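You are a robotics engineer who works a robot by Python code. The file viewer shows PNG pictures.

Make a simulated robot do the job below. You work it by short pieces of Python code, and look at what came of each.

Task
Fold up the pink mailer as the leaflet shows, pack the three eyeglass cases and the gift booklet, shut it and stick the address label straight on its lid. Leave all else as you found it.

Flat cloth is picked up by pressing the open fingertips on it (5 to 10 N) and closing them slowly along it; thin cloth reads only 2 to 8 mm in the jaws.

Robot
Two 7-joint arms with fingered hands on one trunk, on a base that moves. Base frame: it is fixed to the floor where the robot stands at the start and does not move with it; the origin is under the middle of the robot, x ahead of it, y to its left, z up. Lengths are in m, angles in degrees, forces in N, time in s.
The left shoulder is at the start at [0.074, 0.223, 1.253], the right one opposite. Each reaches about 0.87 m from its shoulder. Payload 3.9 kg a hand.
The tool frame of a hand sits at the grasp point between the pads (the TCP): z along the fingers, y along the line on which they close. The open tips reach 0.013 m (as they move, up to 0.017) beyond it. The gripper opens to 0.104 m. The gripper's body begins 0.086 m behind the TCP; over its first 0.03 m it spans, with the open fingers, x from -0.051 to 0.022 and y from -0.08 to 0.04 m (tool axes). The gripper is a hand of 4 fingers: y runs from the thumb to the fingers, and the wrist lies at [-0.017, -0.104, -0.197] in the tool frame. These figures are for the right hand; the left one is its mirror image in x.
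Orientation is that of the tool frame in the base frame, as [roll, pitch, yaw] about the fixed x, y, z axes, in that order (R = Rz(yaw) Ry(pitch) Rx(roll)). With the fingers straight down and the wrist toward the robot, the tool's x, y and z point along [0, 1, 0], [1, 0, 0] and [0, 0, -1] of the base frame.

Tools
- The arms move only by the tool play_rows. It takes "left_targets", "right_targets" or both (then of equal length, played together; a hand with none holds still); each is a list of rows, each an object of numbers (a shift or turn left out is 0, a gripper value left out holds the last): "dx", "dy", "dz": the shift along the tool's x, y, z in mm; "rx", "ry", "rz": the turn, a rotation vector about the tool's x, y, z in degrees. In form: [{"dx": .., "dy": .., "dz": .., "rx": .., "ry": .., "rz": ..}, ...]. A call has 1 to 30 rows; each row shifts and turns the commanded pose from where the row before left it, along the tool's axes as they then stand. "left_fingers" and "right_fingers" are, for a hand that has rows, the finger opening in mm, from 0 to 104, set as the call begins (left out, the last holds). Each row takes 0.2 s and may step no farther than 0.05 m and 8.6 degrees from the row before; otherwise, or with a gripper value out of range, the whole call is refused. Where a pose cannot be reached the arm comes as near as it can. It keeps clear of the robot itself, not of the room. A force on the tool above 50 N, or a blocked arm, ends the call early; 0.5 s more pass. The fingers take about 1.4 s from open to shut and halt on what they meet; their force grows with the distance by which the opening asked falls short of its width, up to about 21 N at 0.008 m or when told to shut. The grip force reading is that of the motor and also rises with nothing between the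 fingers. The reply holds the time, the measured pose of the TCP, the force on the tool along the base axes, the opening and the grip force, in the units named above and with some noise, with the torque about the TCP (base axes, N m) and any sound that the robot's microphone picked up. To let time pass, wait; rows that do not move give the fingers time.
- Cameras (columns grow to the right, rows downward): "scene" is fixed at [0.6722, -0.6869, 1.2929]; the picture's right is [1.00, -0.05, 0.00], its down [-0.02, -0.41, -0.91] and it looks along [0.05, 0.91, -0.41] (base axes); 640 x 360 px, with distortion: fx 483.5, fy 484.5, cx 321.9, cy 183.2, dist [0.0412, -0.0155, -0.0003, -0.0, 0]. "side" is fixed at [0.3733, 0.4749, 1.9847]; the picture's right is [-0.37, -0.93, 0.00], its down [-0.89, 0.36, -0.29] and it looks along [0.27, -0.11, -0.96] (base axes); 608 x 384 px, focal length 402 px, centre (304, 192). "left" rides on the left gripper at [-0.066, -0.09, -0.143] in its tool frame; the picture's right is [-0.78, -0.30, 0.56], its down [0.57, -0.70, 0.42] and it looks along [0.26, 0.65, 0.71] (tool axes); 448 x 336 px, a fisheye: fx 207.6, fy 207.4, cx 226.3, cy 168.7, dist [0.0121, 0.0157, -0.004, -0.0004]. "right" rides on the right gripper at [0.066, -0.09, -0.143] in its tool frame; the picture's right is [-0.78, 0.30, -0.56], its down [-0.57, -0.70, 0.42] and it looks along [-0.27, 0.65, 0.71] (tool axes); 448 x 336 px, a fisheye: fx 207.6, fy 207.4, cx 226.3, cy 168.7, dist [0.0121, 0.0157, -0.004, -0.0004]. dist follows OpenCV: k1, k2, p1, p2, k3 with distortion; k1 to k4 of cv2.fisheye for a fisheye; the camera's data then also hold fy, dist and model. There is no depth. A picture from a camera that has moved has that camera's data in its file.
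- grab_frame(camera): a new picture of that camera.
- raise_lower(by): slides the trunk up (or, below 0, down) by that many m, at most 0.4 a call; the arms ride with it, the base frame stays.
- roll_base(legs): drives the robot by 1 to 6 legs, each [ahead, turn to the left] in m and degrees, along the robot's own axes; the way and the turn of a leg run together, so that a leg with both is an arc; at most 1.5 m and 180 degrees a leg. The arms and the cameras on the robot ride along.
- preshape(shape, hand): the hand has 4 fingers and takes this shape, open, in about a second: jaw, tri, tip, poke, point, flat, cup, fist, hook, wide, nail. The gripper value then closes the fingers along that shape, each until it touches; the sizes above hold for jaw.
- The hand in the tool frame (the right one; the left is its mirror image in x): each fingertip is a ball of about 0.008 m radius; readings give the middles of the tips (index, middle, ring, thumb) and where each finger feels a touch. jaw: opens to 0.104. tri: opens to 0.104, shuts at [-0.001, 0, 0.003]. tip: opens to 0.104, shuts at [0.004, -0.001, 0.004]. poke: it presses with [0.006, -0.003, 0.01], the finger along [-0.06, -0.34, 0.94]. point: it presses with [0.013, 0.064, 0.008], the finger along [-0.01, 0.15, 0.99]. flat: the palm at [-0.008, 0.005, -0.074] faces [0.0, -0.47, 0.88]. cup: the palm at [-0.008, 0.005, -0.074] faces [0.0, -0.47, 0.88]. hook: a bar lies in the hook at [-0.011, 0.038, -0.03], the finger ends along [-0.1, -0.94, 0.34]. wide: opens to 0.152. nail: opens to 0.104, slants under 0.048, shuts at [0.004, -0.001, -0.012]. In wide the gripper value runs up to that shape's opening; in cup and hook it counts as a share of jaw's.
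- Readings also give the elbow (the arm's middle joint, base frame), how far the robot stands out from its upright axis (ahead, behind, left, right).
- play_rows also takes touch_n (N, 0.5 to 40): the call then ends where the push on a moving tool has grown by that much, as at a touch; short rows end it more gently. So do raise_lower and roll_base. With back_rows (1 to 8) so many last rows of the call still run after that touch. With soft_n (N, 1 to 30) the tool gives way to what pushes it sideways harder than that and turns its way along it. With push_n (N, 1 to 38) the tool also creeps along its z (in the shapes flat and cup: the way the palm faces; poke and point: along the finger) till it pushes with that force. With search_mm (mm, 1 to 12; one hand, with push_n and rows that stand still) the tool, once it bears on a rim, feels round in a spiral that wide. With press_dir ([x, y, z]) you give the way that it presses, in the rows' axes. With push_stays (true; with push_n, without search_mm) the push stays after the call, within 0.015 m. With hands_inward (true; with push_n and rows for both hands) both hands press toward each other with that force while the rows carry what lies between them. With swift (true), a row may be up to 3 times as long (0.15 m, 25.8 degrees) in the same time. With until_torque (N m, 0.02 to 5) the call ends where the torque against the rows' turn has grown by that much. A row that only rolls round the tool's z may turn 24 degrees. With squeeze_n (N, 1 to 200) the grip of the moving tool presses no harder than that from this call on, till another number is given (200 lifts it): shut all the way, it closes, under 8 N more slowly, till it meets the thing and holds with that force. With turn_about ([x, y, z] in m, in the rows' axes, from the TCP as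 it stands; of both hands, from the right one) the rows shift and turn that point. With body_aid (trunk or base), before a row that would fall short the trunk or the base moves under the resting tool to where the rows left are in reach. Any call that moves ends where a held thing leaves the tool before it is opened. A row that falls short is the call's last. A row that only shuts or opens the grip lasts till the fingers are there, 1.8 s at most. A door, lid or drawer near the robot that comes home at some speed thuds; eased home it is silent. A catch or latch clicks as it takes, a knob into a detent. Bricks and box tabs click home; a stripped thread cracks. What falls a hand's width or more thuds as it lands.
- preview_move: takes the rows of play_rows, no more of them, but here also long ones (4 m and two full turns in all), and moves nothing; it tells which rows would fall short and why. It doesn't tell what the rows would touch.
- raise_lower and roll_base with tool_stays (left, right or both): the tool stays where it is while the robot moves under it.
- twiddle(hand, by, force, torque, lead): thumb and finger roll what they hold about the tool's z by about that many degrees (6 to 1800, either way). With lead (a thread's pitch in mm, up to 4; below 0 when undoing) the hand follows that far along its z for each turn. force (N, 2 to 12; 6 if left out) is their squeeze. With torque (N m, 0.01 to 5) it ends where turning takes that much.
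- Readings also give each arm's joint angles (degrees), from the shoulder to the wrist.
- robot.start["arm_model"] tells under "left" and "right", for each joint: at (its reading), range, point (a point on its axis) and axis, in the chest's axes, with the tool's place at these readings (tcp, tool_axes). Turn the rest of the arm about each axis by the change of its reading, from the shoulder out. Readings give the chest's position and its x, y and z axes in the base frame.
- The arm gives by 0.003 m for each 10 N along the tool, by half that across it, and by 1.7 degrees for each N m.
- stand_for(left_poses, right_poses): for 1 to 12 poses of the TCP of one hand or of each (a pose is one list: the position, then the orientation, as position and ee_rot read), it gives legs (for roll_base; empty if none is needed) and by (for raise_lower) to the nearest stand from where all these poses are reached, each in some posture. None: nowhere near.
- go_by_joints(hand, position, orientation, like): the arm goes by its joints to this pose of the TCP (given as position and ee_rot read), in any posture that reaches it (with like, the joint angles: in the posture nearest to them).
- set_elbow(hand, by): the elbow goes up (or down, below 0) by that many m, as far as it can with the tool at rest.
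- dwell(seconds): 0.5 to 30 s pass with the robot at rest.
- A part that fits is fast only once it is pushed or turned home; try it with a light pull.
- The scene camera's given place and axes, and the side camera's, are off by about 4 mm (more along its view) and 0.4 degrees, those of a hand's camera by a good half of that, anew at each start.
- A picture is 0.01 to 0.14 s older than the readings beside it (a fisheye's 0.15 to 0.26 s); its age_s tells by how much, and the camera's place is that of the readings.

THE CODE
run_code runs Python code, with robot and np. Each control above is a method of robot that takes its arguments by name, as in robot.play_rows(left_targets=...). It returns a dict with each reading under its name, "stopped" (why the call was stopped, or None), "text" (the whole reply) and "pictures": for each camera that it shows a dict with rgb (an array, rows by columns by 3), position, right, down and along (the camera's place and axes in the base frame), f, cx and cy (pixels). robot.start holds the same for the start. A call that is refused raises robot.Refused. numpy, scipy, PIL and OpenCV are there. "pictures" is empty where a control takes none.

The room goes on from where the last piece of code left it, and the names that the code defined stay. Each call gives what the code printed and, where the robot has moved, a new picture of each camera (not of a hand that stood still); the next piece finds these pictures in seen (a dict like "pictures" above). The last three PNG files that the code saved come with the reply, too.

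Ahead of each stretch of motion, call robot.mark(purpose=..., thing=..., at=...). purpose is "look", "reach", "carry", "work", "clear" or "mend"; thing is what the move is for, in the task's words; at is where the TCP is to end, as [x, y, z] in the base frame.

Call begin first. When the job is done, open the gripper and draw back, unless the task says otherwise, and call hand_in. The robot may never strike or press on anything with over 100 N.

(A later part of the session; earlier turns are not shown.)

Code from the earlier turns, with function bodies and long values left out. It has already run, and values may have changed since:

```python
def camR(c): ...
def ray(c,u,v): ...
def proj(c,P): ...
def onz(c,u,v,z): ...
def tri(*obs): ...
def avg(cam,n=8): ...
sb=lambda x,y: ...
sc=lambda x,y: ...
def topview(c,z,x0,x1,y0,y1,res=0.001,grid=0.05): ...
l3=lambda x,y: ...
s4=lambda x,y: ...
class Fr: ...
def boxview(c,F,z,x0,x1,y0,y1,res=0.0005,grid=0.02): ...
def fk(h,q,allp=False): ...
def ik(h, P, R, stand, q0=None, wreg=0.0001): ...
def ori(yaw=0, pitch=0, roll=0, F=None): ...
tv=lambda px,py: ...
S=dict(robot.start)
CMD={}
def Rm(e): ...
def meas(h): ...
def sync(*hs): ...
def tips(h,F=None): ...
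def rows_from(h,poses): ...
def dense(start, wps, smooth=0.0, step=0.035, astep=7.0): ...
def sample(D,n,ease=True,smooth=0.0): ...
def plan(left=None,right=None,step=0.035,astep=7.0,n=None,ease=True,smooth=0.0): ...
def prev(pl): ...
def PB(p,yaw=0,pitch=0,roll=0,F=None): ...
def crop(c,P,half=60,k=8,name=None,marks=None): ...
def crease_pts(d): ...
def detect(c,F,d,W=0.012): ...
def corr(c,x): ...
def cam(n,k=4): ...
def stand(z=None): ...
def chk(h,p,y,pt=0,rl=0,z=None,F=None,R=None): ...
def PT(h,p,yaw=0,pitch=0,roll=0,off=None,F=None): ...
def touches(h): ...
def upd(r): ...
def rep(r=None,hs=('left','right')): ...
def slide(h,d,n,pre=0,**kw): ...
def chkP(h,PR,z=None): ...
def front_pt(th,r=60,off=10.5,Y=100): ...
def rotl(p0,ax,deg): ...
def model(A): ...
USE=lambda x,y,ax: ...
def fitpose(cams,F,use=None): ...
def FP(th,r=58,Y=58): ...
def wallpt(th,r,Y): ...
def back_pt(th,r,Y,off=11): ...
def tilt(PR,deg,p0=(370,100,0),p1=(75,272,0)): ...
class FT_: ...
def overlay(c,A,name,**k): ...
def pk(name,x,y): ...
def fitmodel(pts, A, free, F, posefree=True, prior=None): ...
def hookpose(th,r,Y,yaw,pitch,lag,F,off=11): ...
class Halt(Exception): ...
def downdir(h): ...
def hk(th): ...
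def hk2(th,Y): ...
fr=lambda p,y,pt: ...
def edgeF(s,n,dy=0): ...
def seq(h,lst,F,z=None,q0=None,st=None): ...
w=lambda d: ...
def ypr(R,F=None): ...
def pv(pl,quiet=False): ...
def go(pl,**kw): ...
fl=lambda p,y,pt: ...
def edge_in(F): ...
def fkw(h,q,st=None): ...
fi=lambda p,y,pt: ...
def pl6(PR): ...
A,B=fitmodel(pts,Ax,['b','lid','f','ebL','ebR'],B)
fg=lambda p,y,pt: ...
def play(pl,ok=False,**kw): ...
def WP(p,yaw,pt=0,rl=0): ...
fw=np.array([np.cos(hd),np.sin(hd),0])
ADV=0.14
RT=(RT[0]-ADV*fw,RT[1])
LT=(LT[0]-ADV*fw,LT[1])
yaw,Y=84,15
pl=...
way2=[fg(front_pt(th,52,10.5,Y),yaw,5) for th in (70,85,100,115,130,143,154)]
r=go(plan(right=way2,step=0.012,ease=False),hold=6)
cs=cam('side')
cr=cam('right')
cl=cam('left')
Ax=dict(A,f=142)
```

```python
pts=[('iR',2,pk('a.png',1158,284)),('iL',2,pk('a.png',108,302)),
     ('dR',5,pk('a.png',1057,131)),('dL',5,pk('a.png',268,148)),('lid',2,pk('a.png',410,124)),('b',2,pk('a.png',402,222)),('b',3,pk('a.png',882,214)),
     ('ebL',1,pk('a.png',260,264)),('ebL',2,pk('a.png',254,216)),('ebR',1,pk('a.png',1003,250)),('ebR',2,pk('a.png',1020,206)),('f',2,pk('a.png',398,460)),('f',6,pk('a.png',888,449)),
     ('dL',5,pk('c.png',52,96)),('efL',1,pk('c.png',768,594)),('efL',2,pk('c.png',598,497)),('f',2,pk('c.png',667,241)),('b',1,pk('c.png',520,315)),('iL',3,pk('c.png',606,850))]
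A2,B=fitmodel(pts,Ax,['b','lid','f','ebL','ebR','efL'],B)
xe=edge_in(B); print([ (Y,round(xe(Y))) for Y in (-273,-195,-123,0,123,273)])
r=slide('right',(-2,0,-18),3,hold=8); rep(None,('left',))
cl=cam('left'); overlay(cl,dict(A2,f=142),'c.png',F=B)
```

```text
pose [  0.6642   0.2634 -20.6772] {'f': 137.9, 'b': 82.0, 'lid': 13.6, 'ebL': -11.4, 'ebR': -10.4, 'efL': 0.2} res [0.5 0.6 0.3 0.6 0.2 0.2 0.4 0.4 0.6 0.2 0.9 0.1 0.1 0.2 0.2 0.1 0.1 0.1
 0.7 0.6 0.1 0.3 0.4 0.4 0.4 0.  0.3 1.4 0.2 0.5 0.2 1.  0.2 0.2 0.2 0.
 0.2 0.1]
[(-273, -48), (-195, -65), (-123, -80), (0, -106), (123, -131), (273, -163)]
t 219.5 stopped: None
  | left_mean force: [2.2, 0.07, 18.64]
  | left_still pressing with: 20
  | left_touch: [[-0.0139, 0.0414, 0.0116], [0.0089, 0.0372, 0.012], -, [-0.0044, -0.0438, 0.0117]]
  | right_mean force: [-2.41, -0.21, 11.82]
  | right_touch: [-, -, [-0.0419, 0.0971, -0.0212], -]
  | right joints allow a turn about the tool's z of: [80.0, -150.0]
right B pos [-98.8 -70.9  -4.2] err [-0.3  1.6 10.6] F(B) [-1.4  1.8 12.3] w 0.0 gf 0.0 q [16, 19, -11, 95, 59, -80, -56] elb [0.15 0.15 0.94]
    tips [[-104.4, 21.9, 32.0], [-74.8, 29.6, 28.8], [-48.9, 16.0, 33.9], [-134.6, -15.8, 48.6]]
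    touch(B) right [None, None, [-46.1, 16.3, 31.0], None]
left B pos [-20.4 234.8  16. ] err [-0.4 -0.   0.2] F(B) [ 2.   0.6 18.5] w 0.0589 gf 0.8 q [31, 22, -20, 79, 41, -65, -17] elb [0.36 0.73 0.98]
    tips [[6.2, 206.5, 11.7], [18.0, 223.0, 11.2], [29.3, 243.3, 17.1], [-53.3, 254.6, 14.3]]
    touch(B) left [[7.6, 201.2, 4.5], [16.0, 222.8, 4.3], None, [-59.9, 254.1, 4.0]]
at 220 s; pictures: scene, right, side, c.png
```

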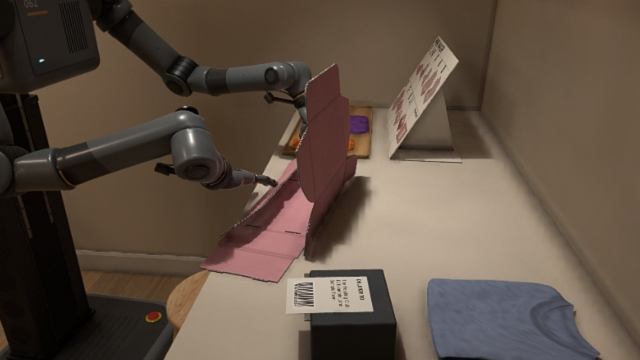

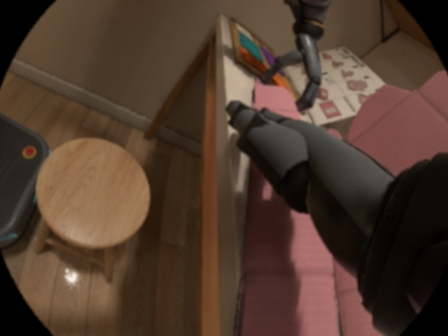

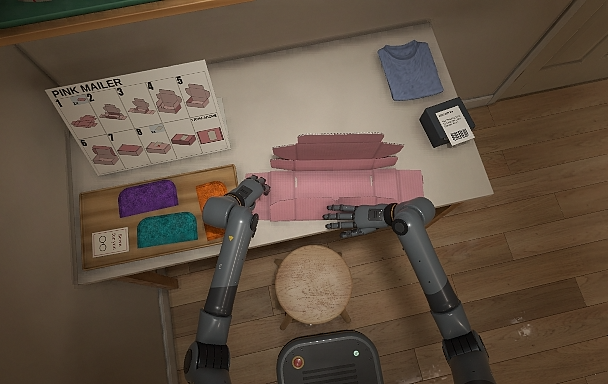

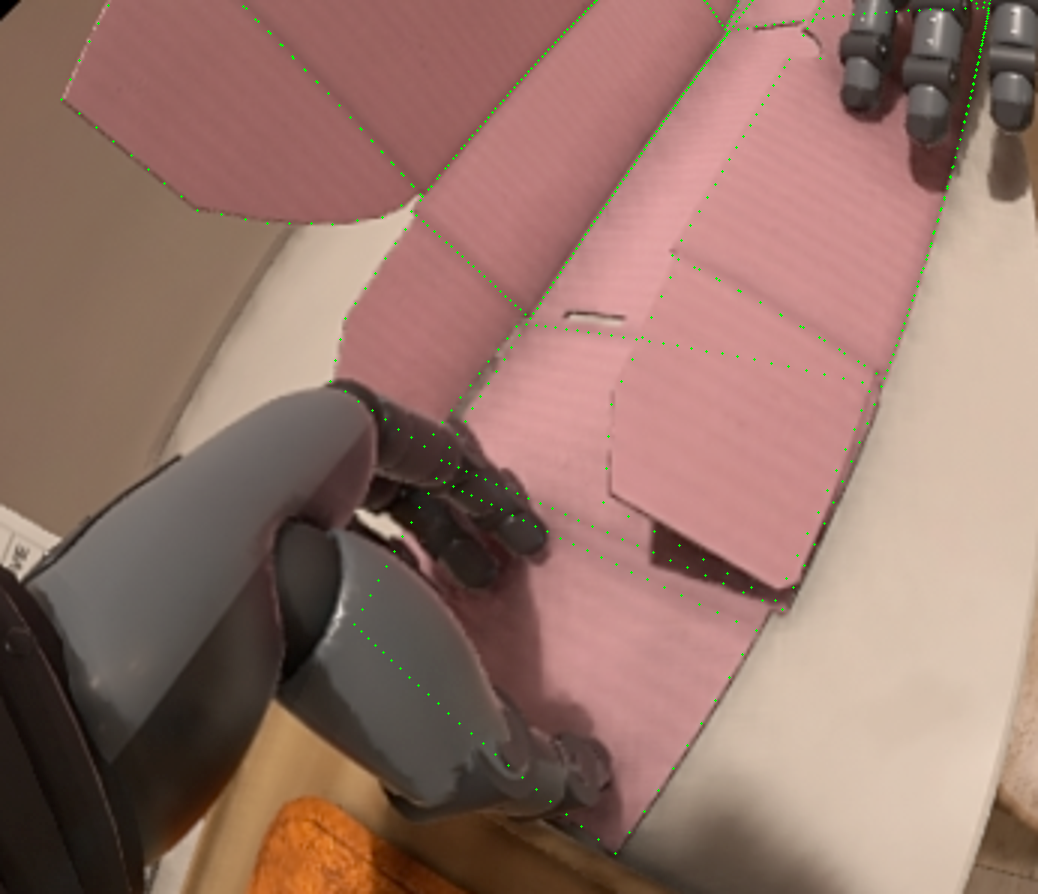

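```python
way=[fg(front_pt(th,50,10.5,Y),yaw,5) for th in (138,120,100,82,68)]
robot.mark(purpose='clear',thing='front wall of the mailer',at=way[-1][0].tolist())
r=go(plan(right=way,step=0.018,ease=False),show=False)
sync('left'); P0,R0_=CMD['left']; CMD['left']=(P0+[0,0,-0.012],R0_)
RT=PB((30,-255,135),25,5,12)
robot.mark(purpose='reach',thing='right ears and floor of the mailer',at=RT[0].tolist())
pl=plan(left=[(P0+[0,0,0.02],R0_),PB((-15,130,45),-30,0),PB((-10,58,26),-30,0)],
        right=[fg((-125,-20,115),78,5),PB((-80,-190,130),55,5,5),RT],smooth=0.6)
r=go(pl,lf=64); sync('left')
r=upd(robot.preshape(shape='wide',hand='right')); rep(r,('right',))
cs=cam('side');cr=cam('right');cl=cam('left')
Ax=dict(A2,f=83,efL=-5,efR=-5)
overlay(cs,Ax,'a.png',F=B); overlay(cr,Ax,'b.png',F=B); overlay(cl,Ax,'c.png',F=B)
```

```text
t 225.2 stopped: None
  | left joints allow a turn about the tool's z of: [60.0, -90.0]
  | right joints allow a turn about the tool's z of: [150.0, -70.0]
left B pos [-13.4  61.3  22.3] err [-3.4  3.3 -3.7] F(B) [-0.3 -0.2  0.4] w 0.0624 gf 0.2 q [39, 13, -37, 77, 30, -62, 7] elb [0.37 0.66 0.99]
    tips [[14.6, 32.4, 18.2], [26.1, 50.7, 18.9], [38.3, 69.5, 22.0], [-48.2, 81.8, 19.2]]
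right B pos [  29.  -254.6  136.1] err [-1.   0.4  1.1] F(B) [ 0.9 -0.9  0. ] w 0.0 gf 0.0 q [28, 27, 9, 89, 45, -82, -10] elb [0.19 0.1  0.99]
    tips [[109.3, -207.0, 171.5], [130.8, -226.4, 161.1], [133.6, -255.8, 159.8], [64.1, -206.0, 195.3]]
t 226.1 stopped: None
right B pos [  29.2 -254.7  135.8] err [-0.8  0.3  0.8] F(B) [-0.2 -0.2  0.5] w 0.1427 gf 0.1 q [28, 27, 9, 89, 46, -82, -10] elb [0.19 0.1  0.99]
    tips [[97.7, -211.3, 160.2], [110.6, -233.9, 153.0], [123.5, -257.9, 152.6], [-45.1, -278.1, 137.4]]
at 226 s; pictures: scene, right, left, side, a.png, b.png, c.png
```

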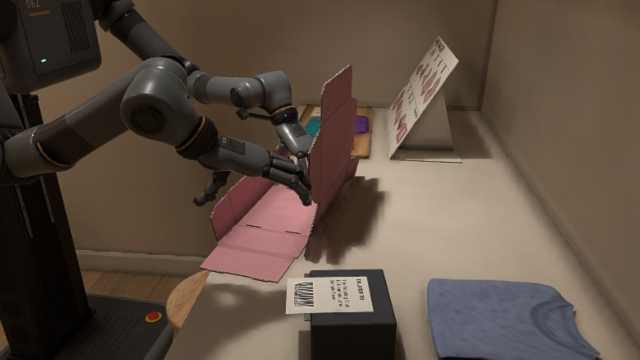

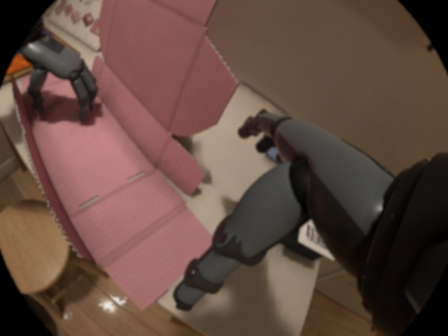

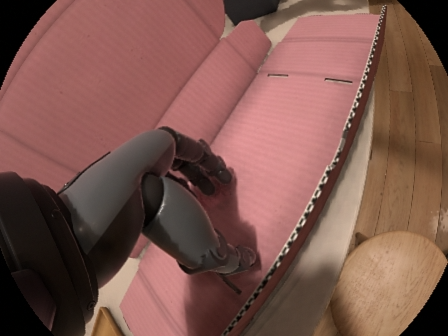

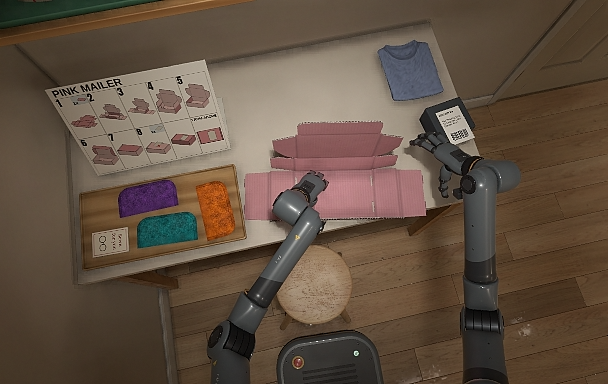

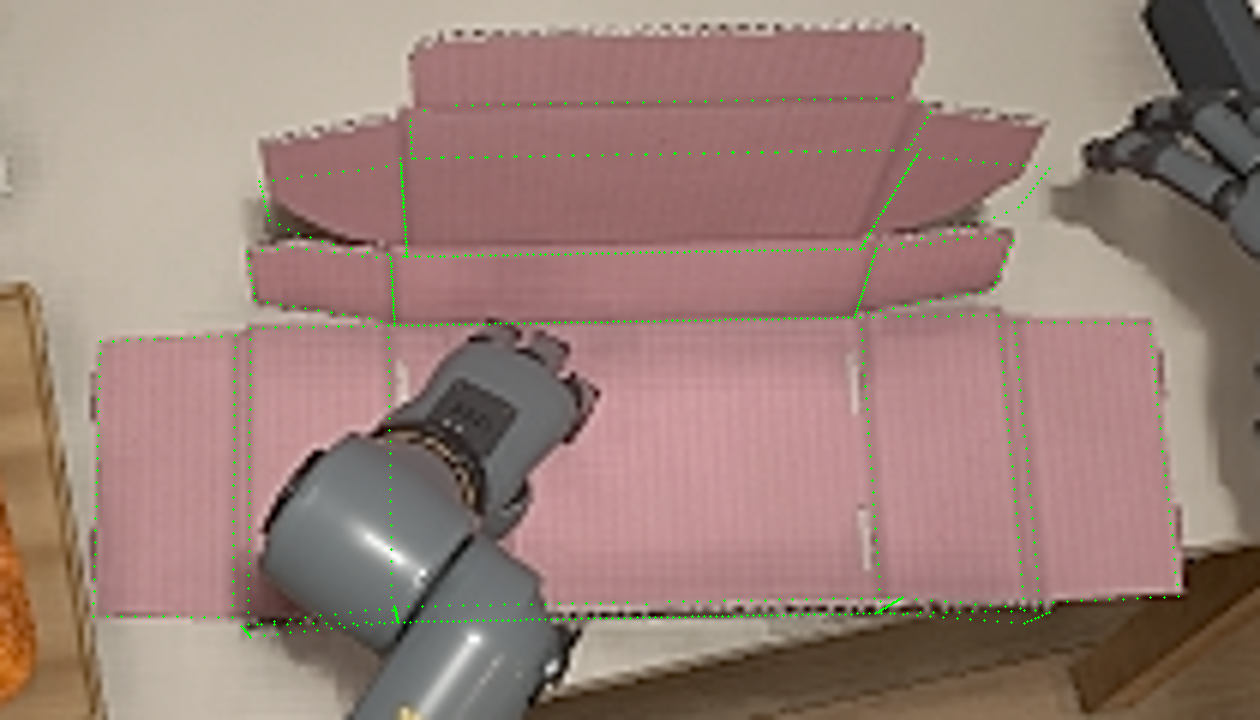

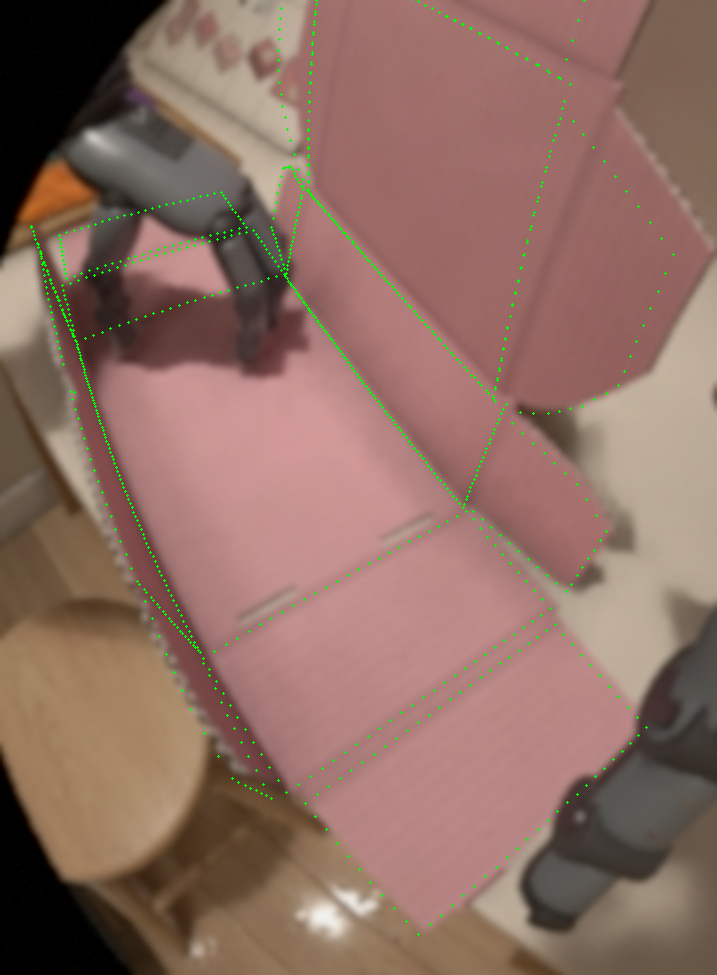

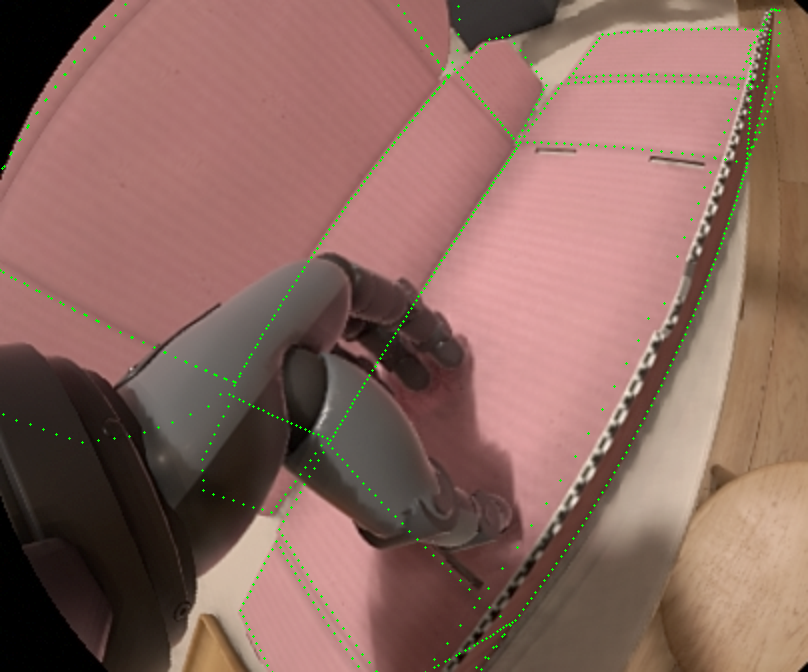

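```python
pts=[('iR',2,pk('a.png',1150,320)),('iR',3,pk('a.png',1182,594)),('iL',2,pk('a.png',100,341)),('iL',3,pk('a.png',94,616)),
     ('dR',5,pk('a.png',1048,123)),('dL',5,pk('a.png',260,143)),('lid',2,pk('a.png',405,113)),('lid',3,pk('a.png',918,103)),('b',2,pk('a.png',392,247)),('b',3,pk('a.png',872,238)),
     ('ebL',1,pk('a.png',254,300)),('ebL',2,pk('a.png',248,252)),('ebR',1,pk('a.png',995,288)),('ebR',2,pk('a.png',1014,236)),
     ('dR',5,pk('b.png',716,243)),('lid',3,pk('b.png',622,86)),('ebR',1,pk('b.png',570,592)),('ebR',2,pk('b.png',612,525)),('f',4,pk('c.png',680,310)),('efR',2,pk('c.png',768,10)),('efL',2,pk('a.png',250,627))]
A,B=fitmodel(pts,Ax,['b','lid','f','ebL','ebR','efL','efR'],B)
IDX40={'right':np.array([.010,.027,.0045]),'left':np.array([-.010,.027,.0045])}; TH40={h:np.array([0,-.0285,.003]) for h in ('left','right')}
def earpt(wall,s,phi,rho,z,th):
    # wall +1 back, -1 front; s +1 left, -1 right
    px=wall*(79+z/np.tan(np.radians(th))); p=np.radians(phi)
    return (px-wall*rho*np.sin(p), s*(120+rho*np.cos(p)), z)
bi=lambda p,y=12,pt=12,rl=20: PT('right',p,y,pt,rl,IDX40['right'])
way=[bi((122,-225,90),16,10,18),bi((120,-205,48)),bi(earpt(1,-1,-30,64,44,80))]+[bi(earpt(1,-1,ph,rho,44,83)) for ph,rho in [(0,56),(30,54),(60,52),(90,52),(120,52)]]
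for P_,R_ in way: print([(B.b(P_+R_@np.array(o))*1000).round() for o in (IDX40['right'],TH40['right'],(-.033,.028,0),(.066,-.09,-.143))])
pv(plan(right=way))
```

```text
pose [  0.6663   0.2623 -20.476 ] {'f': 76.7, 'b': 80.1, 'lid': 8.3, 'ebL': -9.5, 'ebR': -9.6, 'efL': -1.6, 'efR': 2.2} res [0.2 0.4 0.5 0.6 0.1 0.3 0.1 0.4 0.4 0.2 0.1 0.5 0.9 0.9 0.4 0.9 0.2 0.4
 0.6 0.2 0.1 0.3 0.3 0.4 0.4 0.2 0.2 0.4 1.2 1.7 0.4 0.9 0.3 0.5 0.1 1.3
 0.2 0.6 0.1 0.7 1.2 0. ]
[array([ 122., -225.,   90.]), array([  71., -247.,   79.]), array([ 134., -266.,   81.]), array([ -17., -250.,  226.])]
[array([ 120., -205.,   48.]), array([  68., -222.,   35.]), array([ 129., -246.,   38.]), array([ -24., -224.,  180.])]
[array([ 119., -175.,   44.]), array([  67., -193.,   31.]), array([ 128., -216.,   34.]), array([ -26., -194.,  176.])]
[array([  84., -176.,   44.]), array([  32., -193.,   31.]), array([  93., -217.,   34.]), array([ -60., -195.,  176.])]
[array([  57., -167.,   44.]), array([   5., -184.,   31.]), array([  66., -208.,   34.]), array([ -87., -186.,  176.])]
[array([  39., -146.,   44.]), array([ -13., -163.,   31.]), array([  48., -187.,   34.]), array([-105., -165.,  176.])]
[array([  32., -120.,   44.]), array([ -20., -137.,   31.]), array([  41., -161.,   34.]), array([-112., -139.,  176.])]
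[array([ 39., -94.,  44.]), array([ -13., -111.,   31.]), array([  48., -135.,   34.]), array([-105., -113.,  176.])]
10 rows; every row is in reach
at 226 s; pictures: scene, side
```

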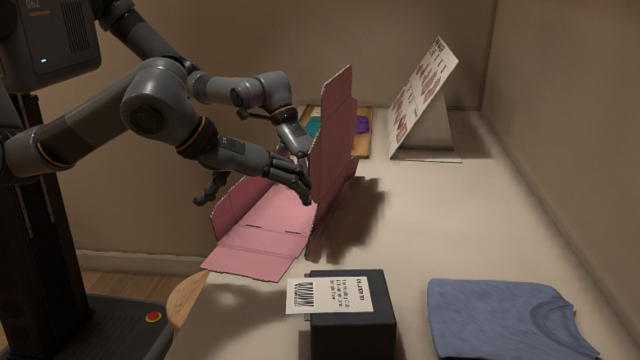

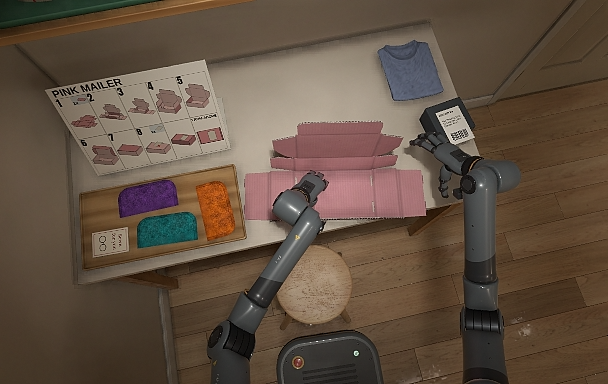

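```python
w1=[bi((122,-228,95),16,10,18),bi((121,-205,50)),bi((119,-177,44))]
robot.mark(purpose='reach',thing='back right ear of the mailer',at=w1[-1][0].tolist())
r=go(plan(right=w1,smooth=0.6,step=0.018),rf=40)
robot.mark(purpose='work',thing='back right ear of the mailer',at=bi((92,-177,44))[0].tolist())
r=go(plan(right=[bi((92,-177,44))],n=3,ease=False))
robot.mark(purpose='work',thing='mailer floor (hold down)',at=PB((-12,58,14),-30,0)[0].tolist())
r=go(plan(left=[PB((-12,58,16),-30,0)],n=1),show=False)
r=play({'left':[CMD['left']]*4},push_n=20,push_stays=True)
print(np.array(S['right_fingertips']))
cs=cam('side');cr=cam('right');cl=cam('left')
overlay(cs,A,'a.png',F=B); overlay(cr,A,'b.png',F=B); overlay(cl,A,'c.png',F=B)
```

```text
t 229.2 stopped: None
  | right joints allow a turn about the tool's z of: [110.0, -50.0]
right B pos [  95.2 -191.    38.6] err [ 1.1  0.4 -0.8] F(B) [ 0.2 -0.3 -0.4] w 0.0397 gf 0.0 q [31, 15, 7, 71, 35, -55, -3] elb [0.22 0.15 0.97]
    tips [[120.1, -177.8, 43.4], [124.8, -195.7, 35.6], [128.8, -217.1, 33.4], [68.1, -192.9, 30.5]]
t 230.1 stopped: None
  | right joints allow a turn about the tool's z of: [120.0, -60.0]
right B pos [  68.2 -191.5   39.9] err [ 1.1 -0.   0.5] F(B) [-0.   0.6 -0.4] w 0.04 gf 0.1 q [25, 14, 7, 79, 34, -57, -1] elb [0.2  0.16 0.95]
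    tips [[94.0, -178.0, 44.6], [97.7, -196.2, 37.0], [101.7, -217.6, 34.8], [40.7, -193.9, 30.9]]
t 232.1 stopped: None
  | left_mean force: [-0.02, 1.14, 14.33]
  | left_still pressing with: 20
  | left_touch: [[-0.0147, 0.0425, 0.0126], [0.0097, 0.0392, 0.0134], -, [-0.0041, -0.0476, 0.012]]
  | right_mean force: [0.63, -0.03, -0.08]
  | right_touch: [[0.0109, 0.0214, 0.001], -, -, -]
  | left joints allow a turn about the tool's z of: [50.0, -80.0]
left B pos [-11.8  56.4  14.7] err [0. 0. 0.] F(B) [-0.5  1.6 21.6] w 0.0666 gf 3.3 q [39, 11, -38, 74, 28, -60, 8] elb [0.37 0.65 0.99]
    tips [[17.2, 28.0, 10.9], [28.2, 46.8, 10.8], [39.9, 65.3, 15.3], [-46.8, 76.4, 10.9]]
    touch(B) left [[18.0, 22.5, 2.4], [27.2, 45.3, 1.7], None, [-55.0, 76.4, 2.3]]
[[ 0.0091  0.0277  0.0042]
 [-0.011   0.0275  0.005 ]
 [-0.0322  0.0282 -0.0004]
 [ 0.     -0.0288  0.0036]]
at 232 s; pictures: scene, right, left, side, a.png, b.png, c.png
```

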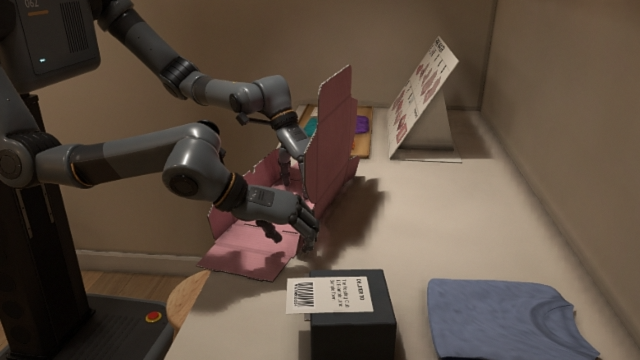

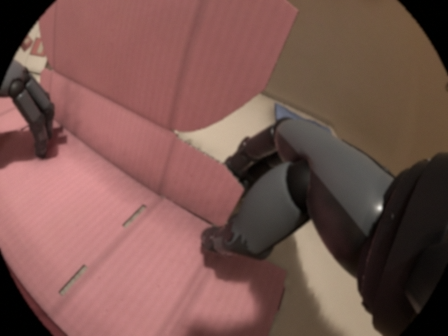

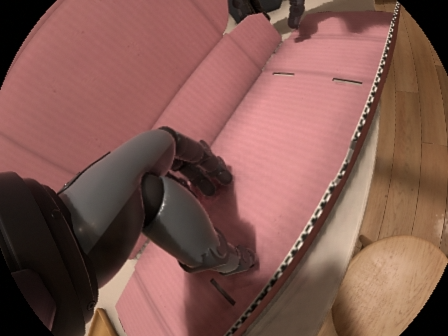

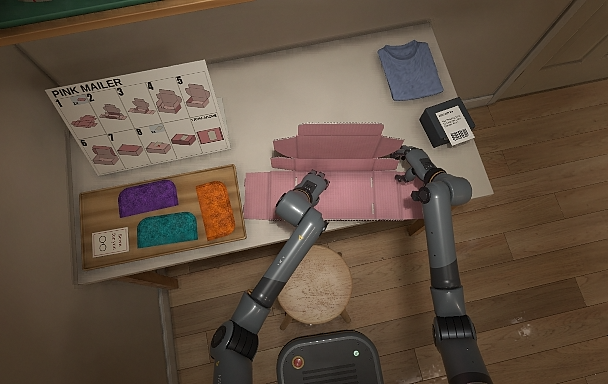

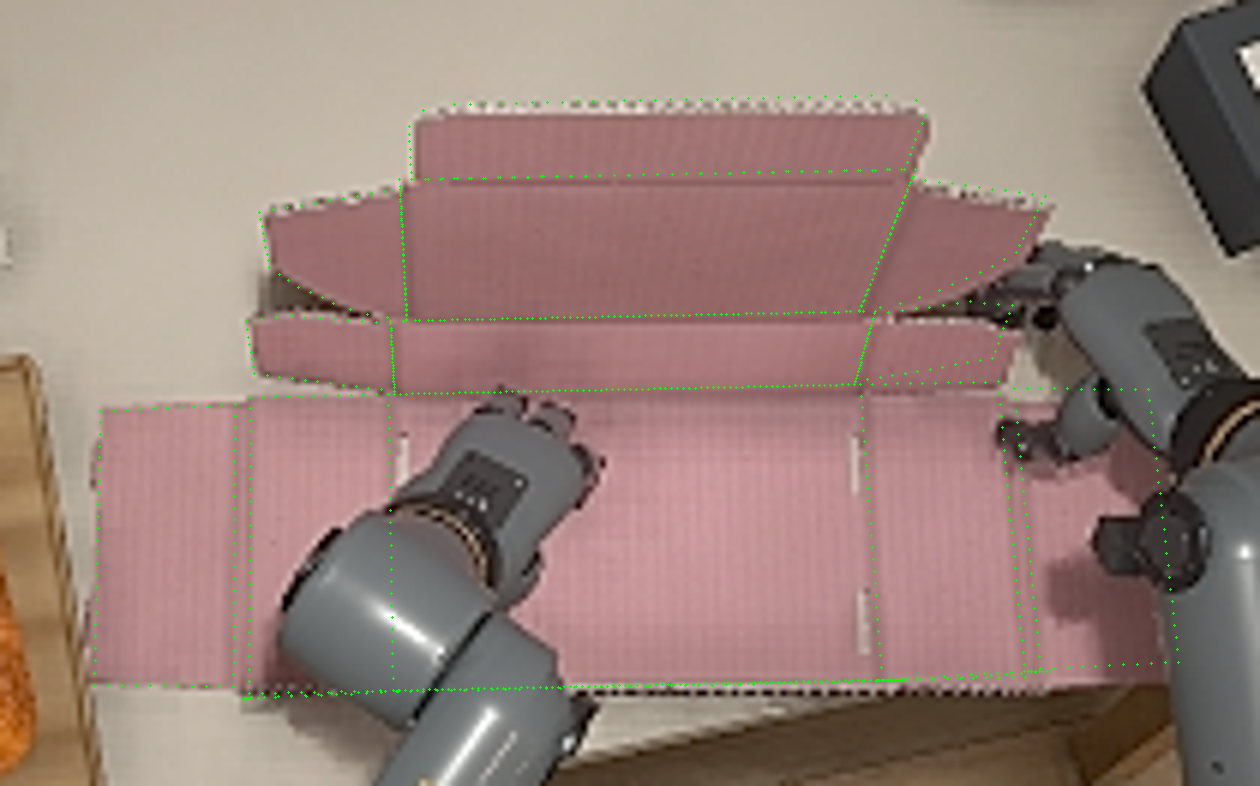

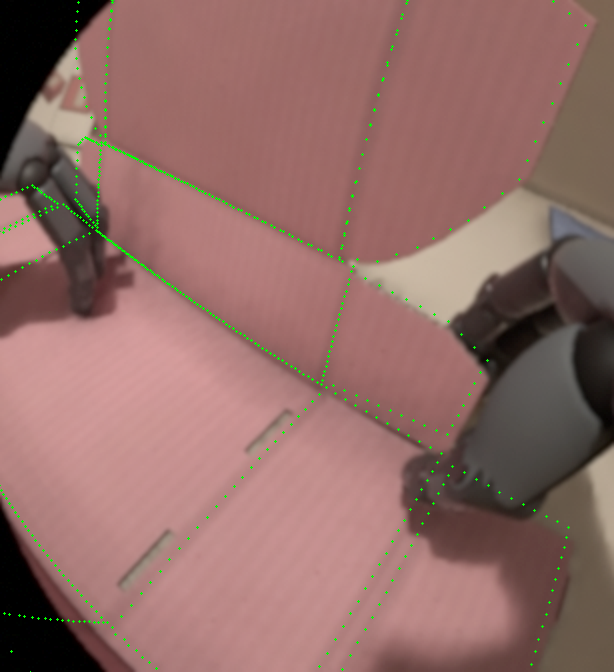

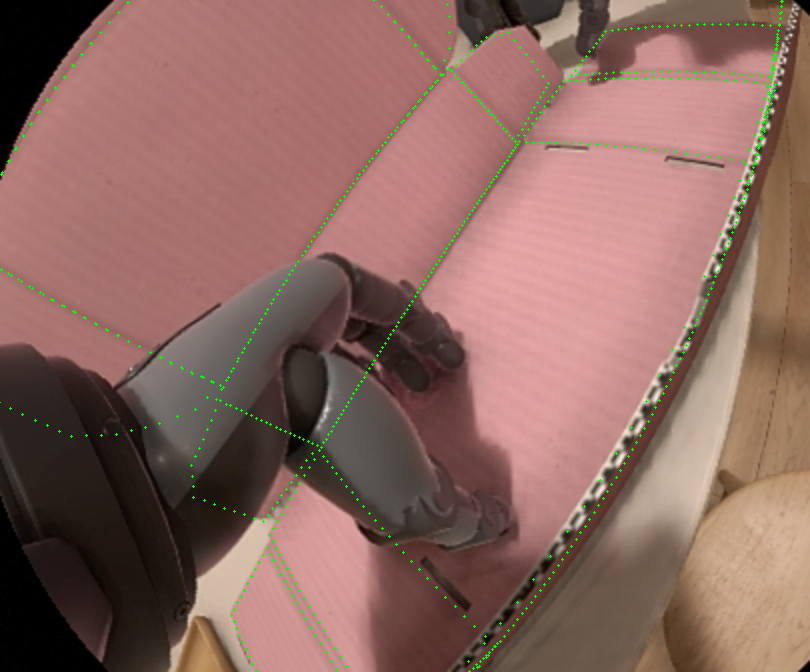

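```python
pts=[('iL',2,pk('a.png',100,408)),('iL',3,pk('a.png',91,682)),
     ('dR',5,pk('a.png',1054,208)),('dL',5,pk('a.png',264,213)),('lid',2,pk('a.png',407,183)),('lid',3,pk('a.png',917,181)),('b',2,pk('a.png',395,320)),('b',3,pk('a.png',876,319)),
     ('ebL',1,pk('a.png',255,372)),('ebL',2,pk('a.png',250,321)),('ebR',1,pk('a.png',1003,383)),('floor',1,pk('a.png',861,393)),
     ('dR',5,pk('b.png',597,18)),('floor',1,pk('b.png',322,390)),('f',6,pk('c.png',768,100))]
A,B=fitmodel(pts[:-1],dict(A,f=82),['b','lid','ebL','ebR'],B)
xe=edge_in(B); print([ (Y,round(xe(Y))) for Y in (-273,-195,-123,0,123,273)])
way=[bi(earpt(1,-1,ph,rho,44,83)) for ph,rho in [(15,55),(30,54),(45,53),(60,52),(75,52),(90,52),(105,52),(120,52)]]
robot.mark(purpose='work',thing='back right ear of the mailer',at=way[-1][0].tolist())
r=go(plan(right=way,step=0.012,ease=False),hold=2)
cs=cam('side');cr=cam('right');cl=cam('left')
Ax=dict(A,ebR=130)
overlay(cs,Ax,'a.png',F=B); overlay(cr,Ax,'b.png',F=B); overlay(cl,Ax,'c.png',F=B)
```

```text
pose [  0.6649   0.2629 -21.4214] {'f': 82.0, 'b': 81.4, 'lid': 7.2, 'ebL': -9.1, 'ebR': -1.9, 'efL': -1.6, 'efR': 2.2} res [0.5 0.4 0.2 0.4 0.7 0.3 0.2 0.1 0.6 0.1 0.6 0.  0.2 0.6 0.6 0.3 0.3 0.
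 0.1 0.1 0.5 0.1 0.3 0.3 4.3 2.2 1.1 1.3]
[(-273, -46), (-195, -63), (-123, -79), (0, -107), (123, -134), (273, -168)]
t 235.9 stopped: None
  | left_mean force: [0.57, 0.86, 19.02]
  | left_still pressing with: 20
  | left_touch: [[-0.0145, 0.0408, 0.0124], [0.0097, 0.0384, 0.0113], -, [-0.0027, -0.0478, 0.0122]]
  | right_mean force: [-0.26, -0.28, 0.23]
  | right_touch: [[0.0128, 0.0345, 0.0065], -, -, -]
  | right joints allow a turn about the tool's z of: [150.0, -110.0]
right B pos [  15.  -110.5   37.9] err [ 0.5 -2.1 -1.5] F(B) [-0.3 -0.2 -0.3] w 0.0388 gf 0.1 q [15, 13, -8, 94, 23, -55, 16] elb [0.15 0.18 0.93]
    tips [[40.8, -96.6, 42.2], [44.5, -115.0, 35.0], [48.7, -136.4, 32.8], [-12.5, -113.1, 28.8]]
    touch(B) right [[46.8, -91.6, 43.2], None, None, None]
at 236 s; pictures: scene, right, left, side, a.png, b.png, c.png
```

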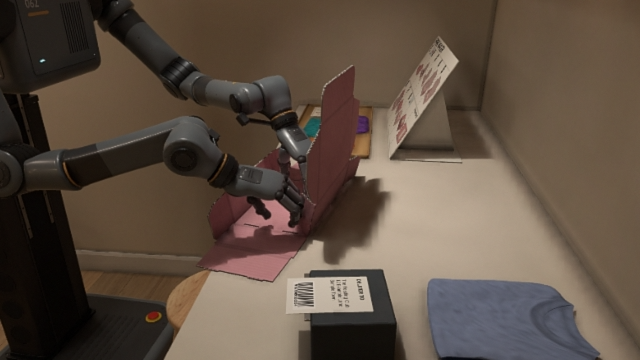

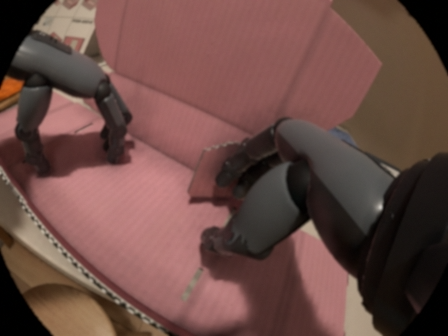

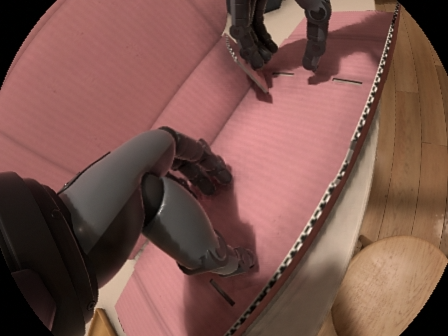

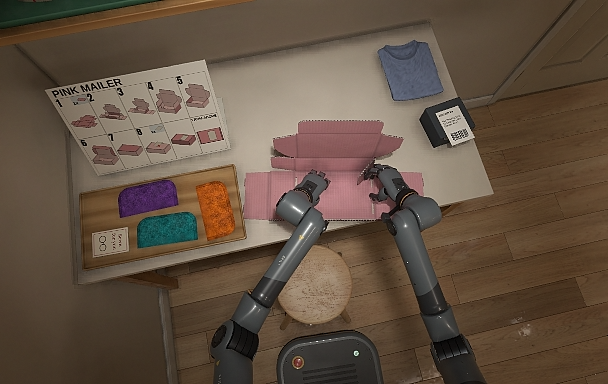

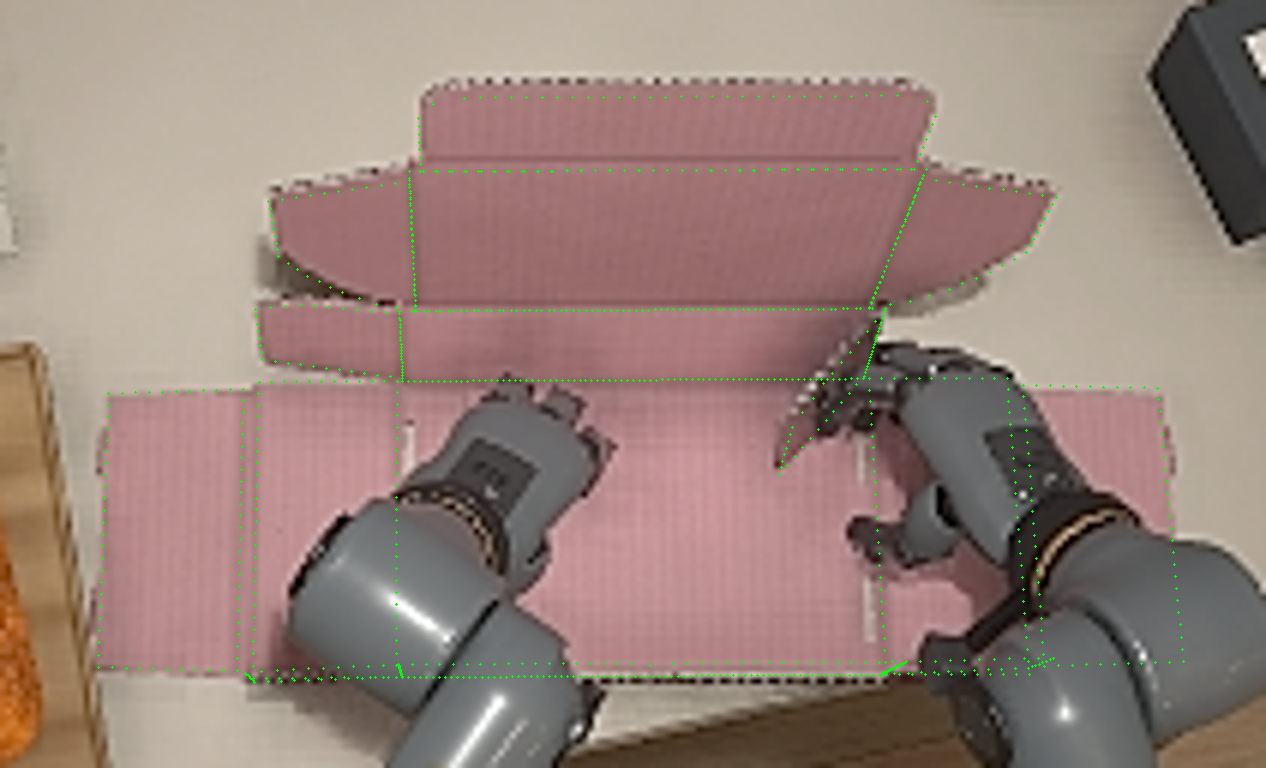

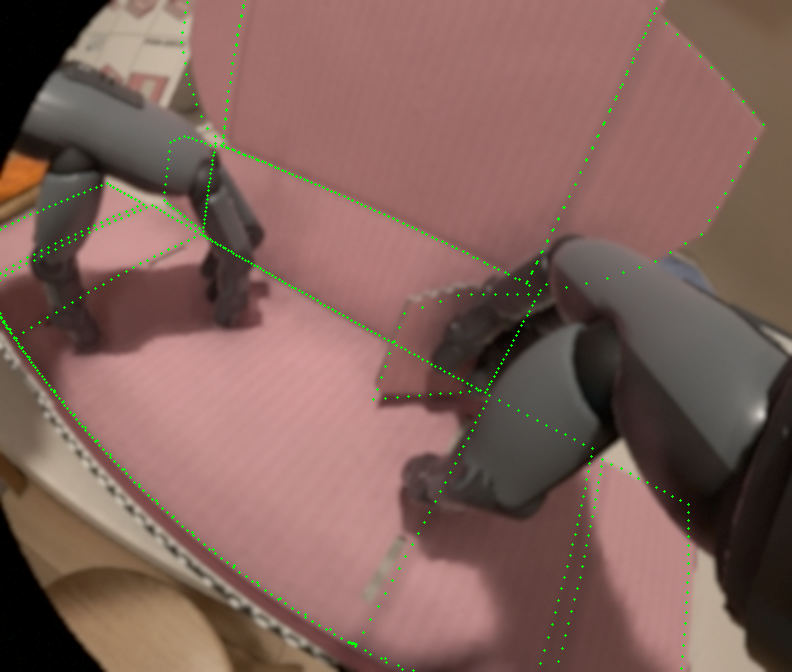

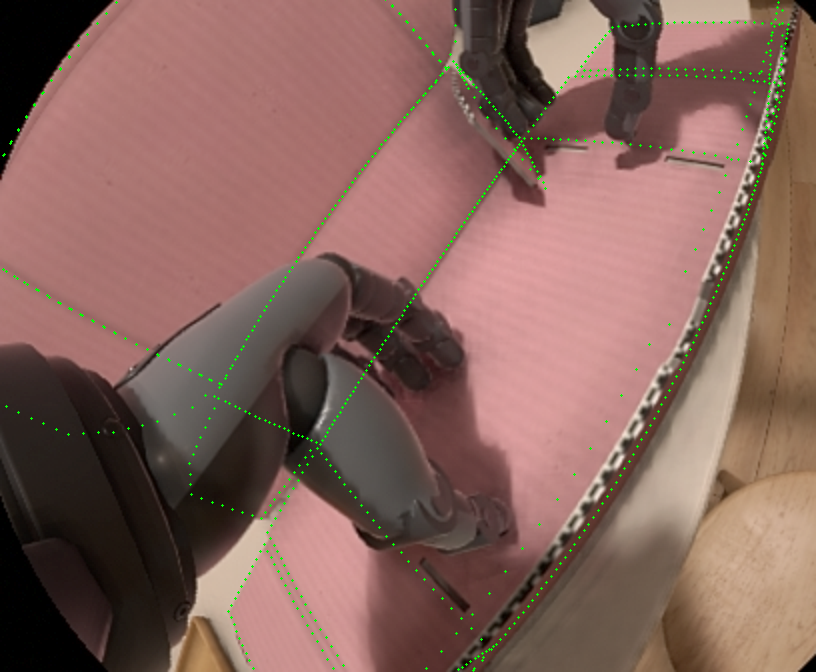

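```python
way=[bi(earpt(1,-1,129,53,44,81))]
r=go(plan(right=way,n=2,ease=False),hold=2,show=False)
ti=lambda p,y=12,pt=0,rl=20: PT('right',p,y,pt,rl,TH40['right'])
way=[bi(earpt(1,-1,ph,52,44,81)) for ph in (105,80,60)]+[ti((-40,-205,40),12,5),ti((-85,-218,42),12,2),ti((-110,-205,42)),ti((-108,-177,42))]
robot.mark(purpose='reach',thing='front right ear of the mailer',at=way[-1][0].tolist())
r=go(plan(right=way,step=0.022,smooth=0.4))
cs=cam('side');cr=cam('right');cl=cam('left')
Ax=dict(A,ebR=75,b=80,f=79)
overlay(cs,Ax,'a.png',F=B); overlay(cr,Ax,'b.png',F=B); overlay(cl,Ax,'c.png',F=B)
```

```text
t 239.6 stopped: None
  | left_still pressing with: 20
  | left_touch: [[-0.0151, 0.0413, 0.0119], [0.0096, 0.0381, 0.0113], -, [-0.003, -0.0469, 0.0115]]
  | right joints allow a turn about the tool's z of: [100.0, -190.0]
right B pos [ -78.6 -171.4   44.5] err [ 1.3  0.7 -0.3] F(B) [ 0.2  0.7 -0.4] w 0.0403 gf 0.0 q [4, 22, -4, 111, 34, -72, 16] elb [0.09 0.14 0.93]
    tips [[-53.7, -156.4, 43.9], [-49.9, -174.2, 36.2], [-44.7, -195.4, 33.9], [-107.0, -176.0, 41.0]]
at 240 s; pictures: scene, right, side, a.png, b.png, c.png
```

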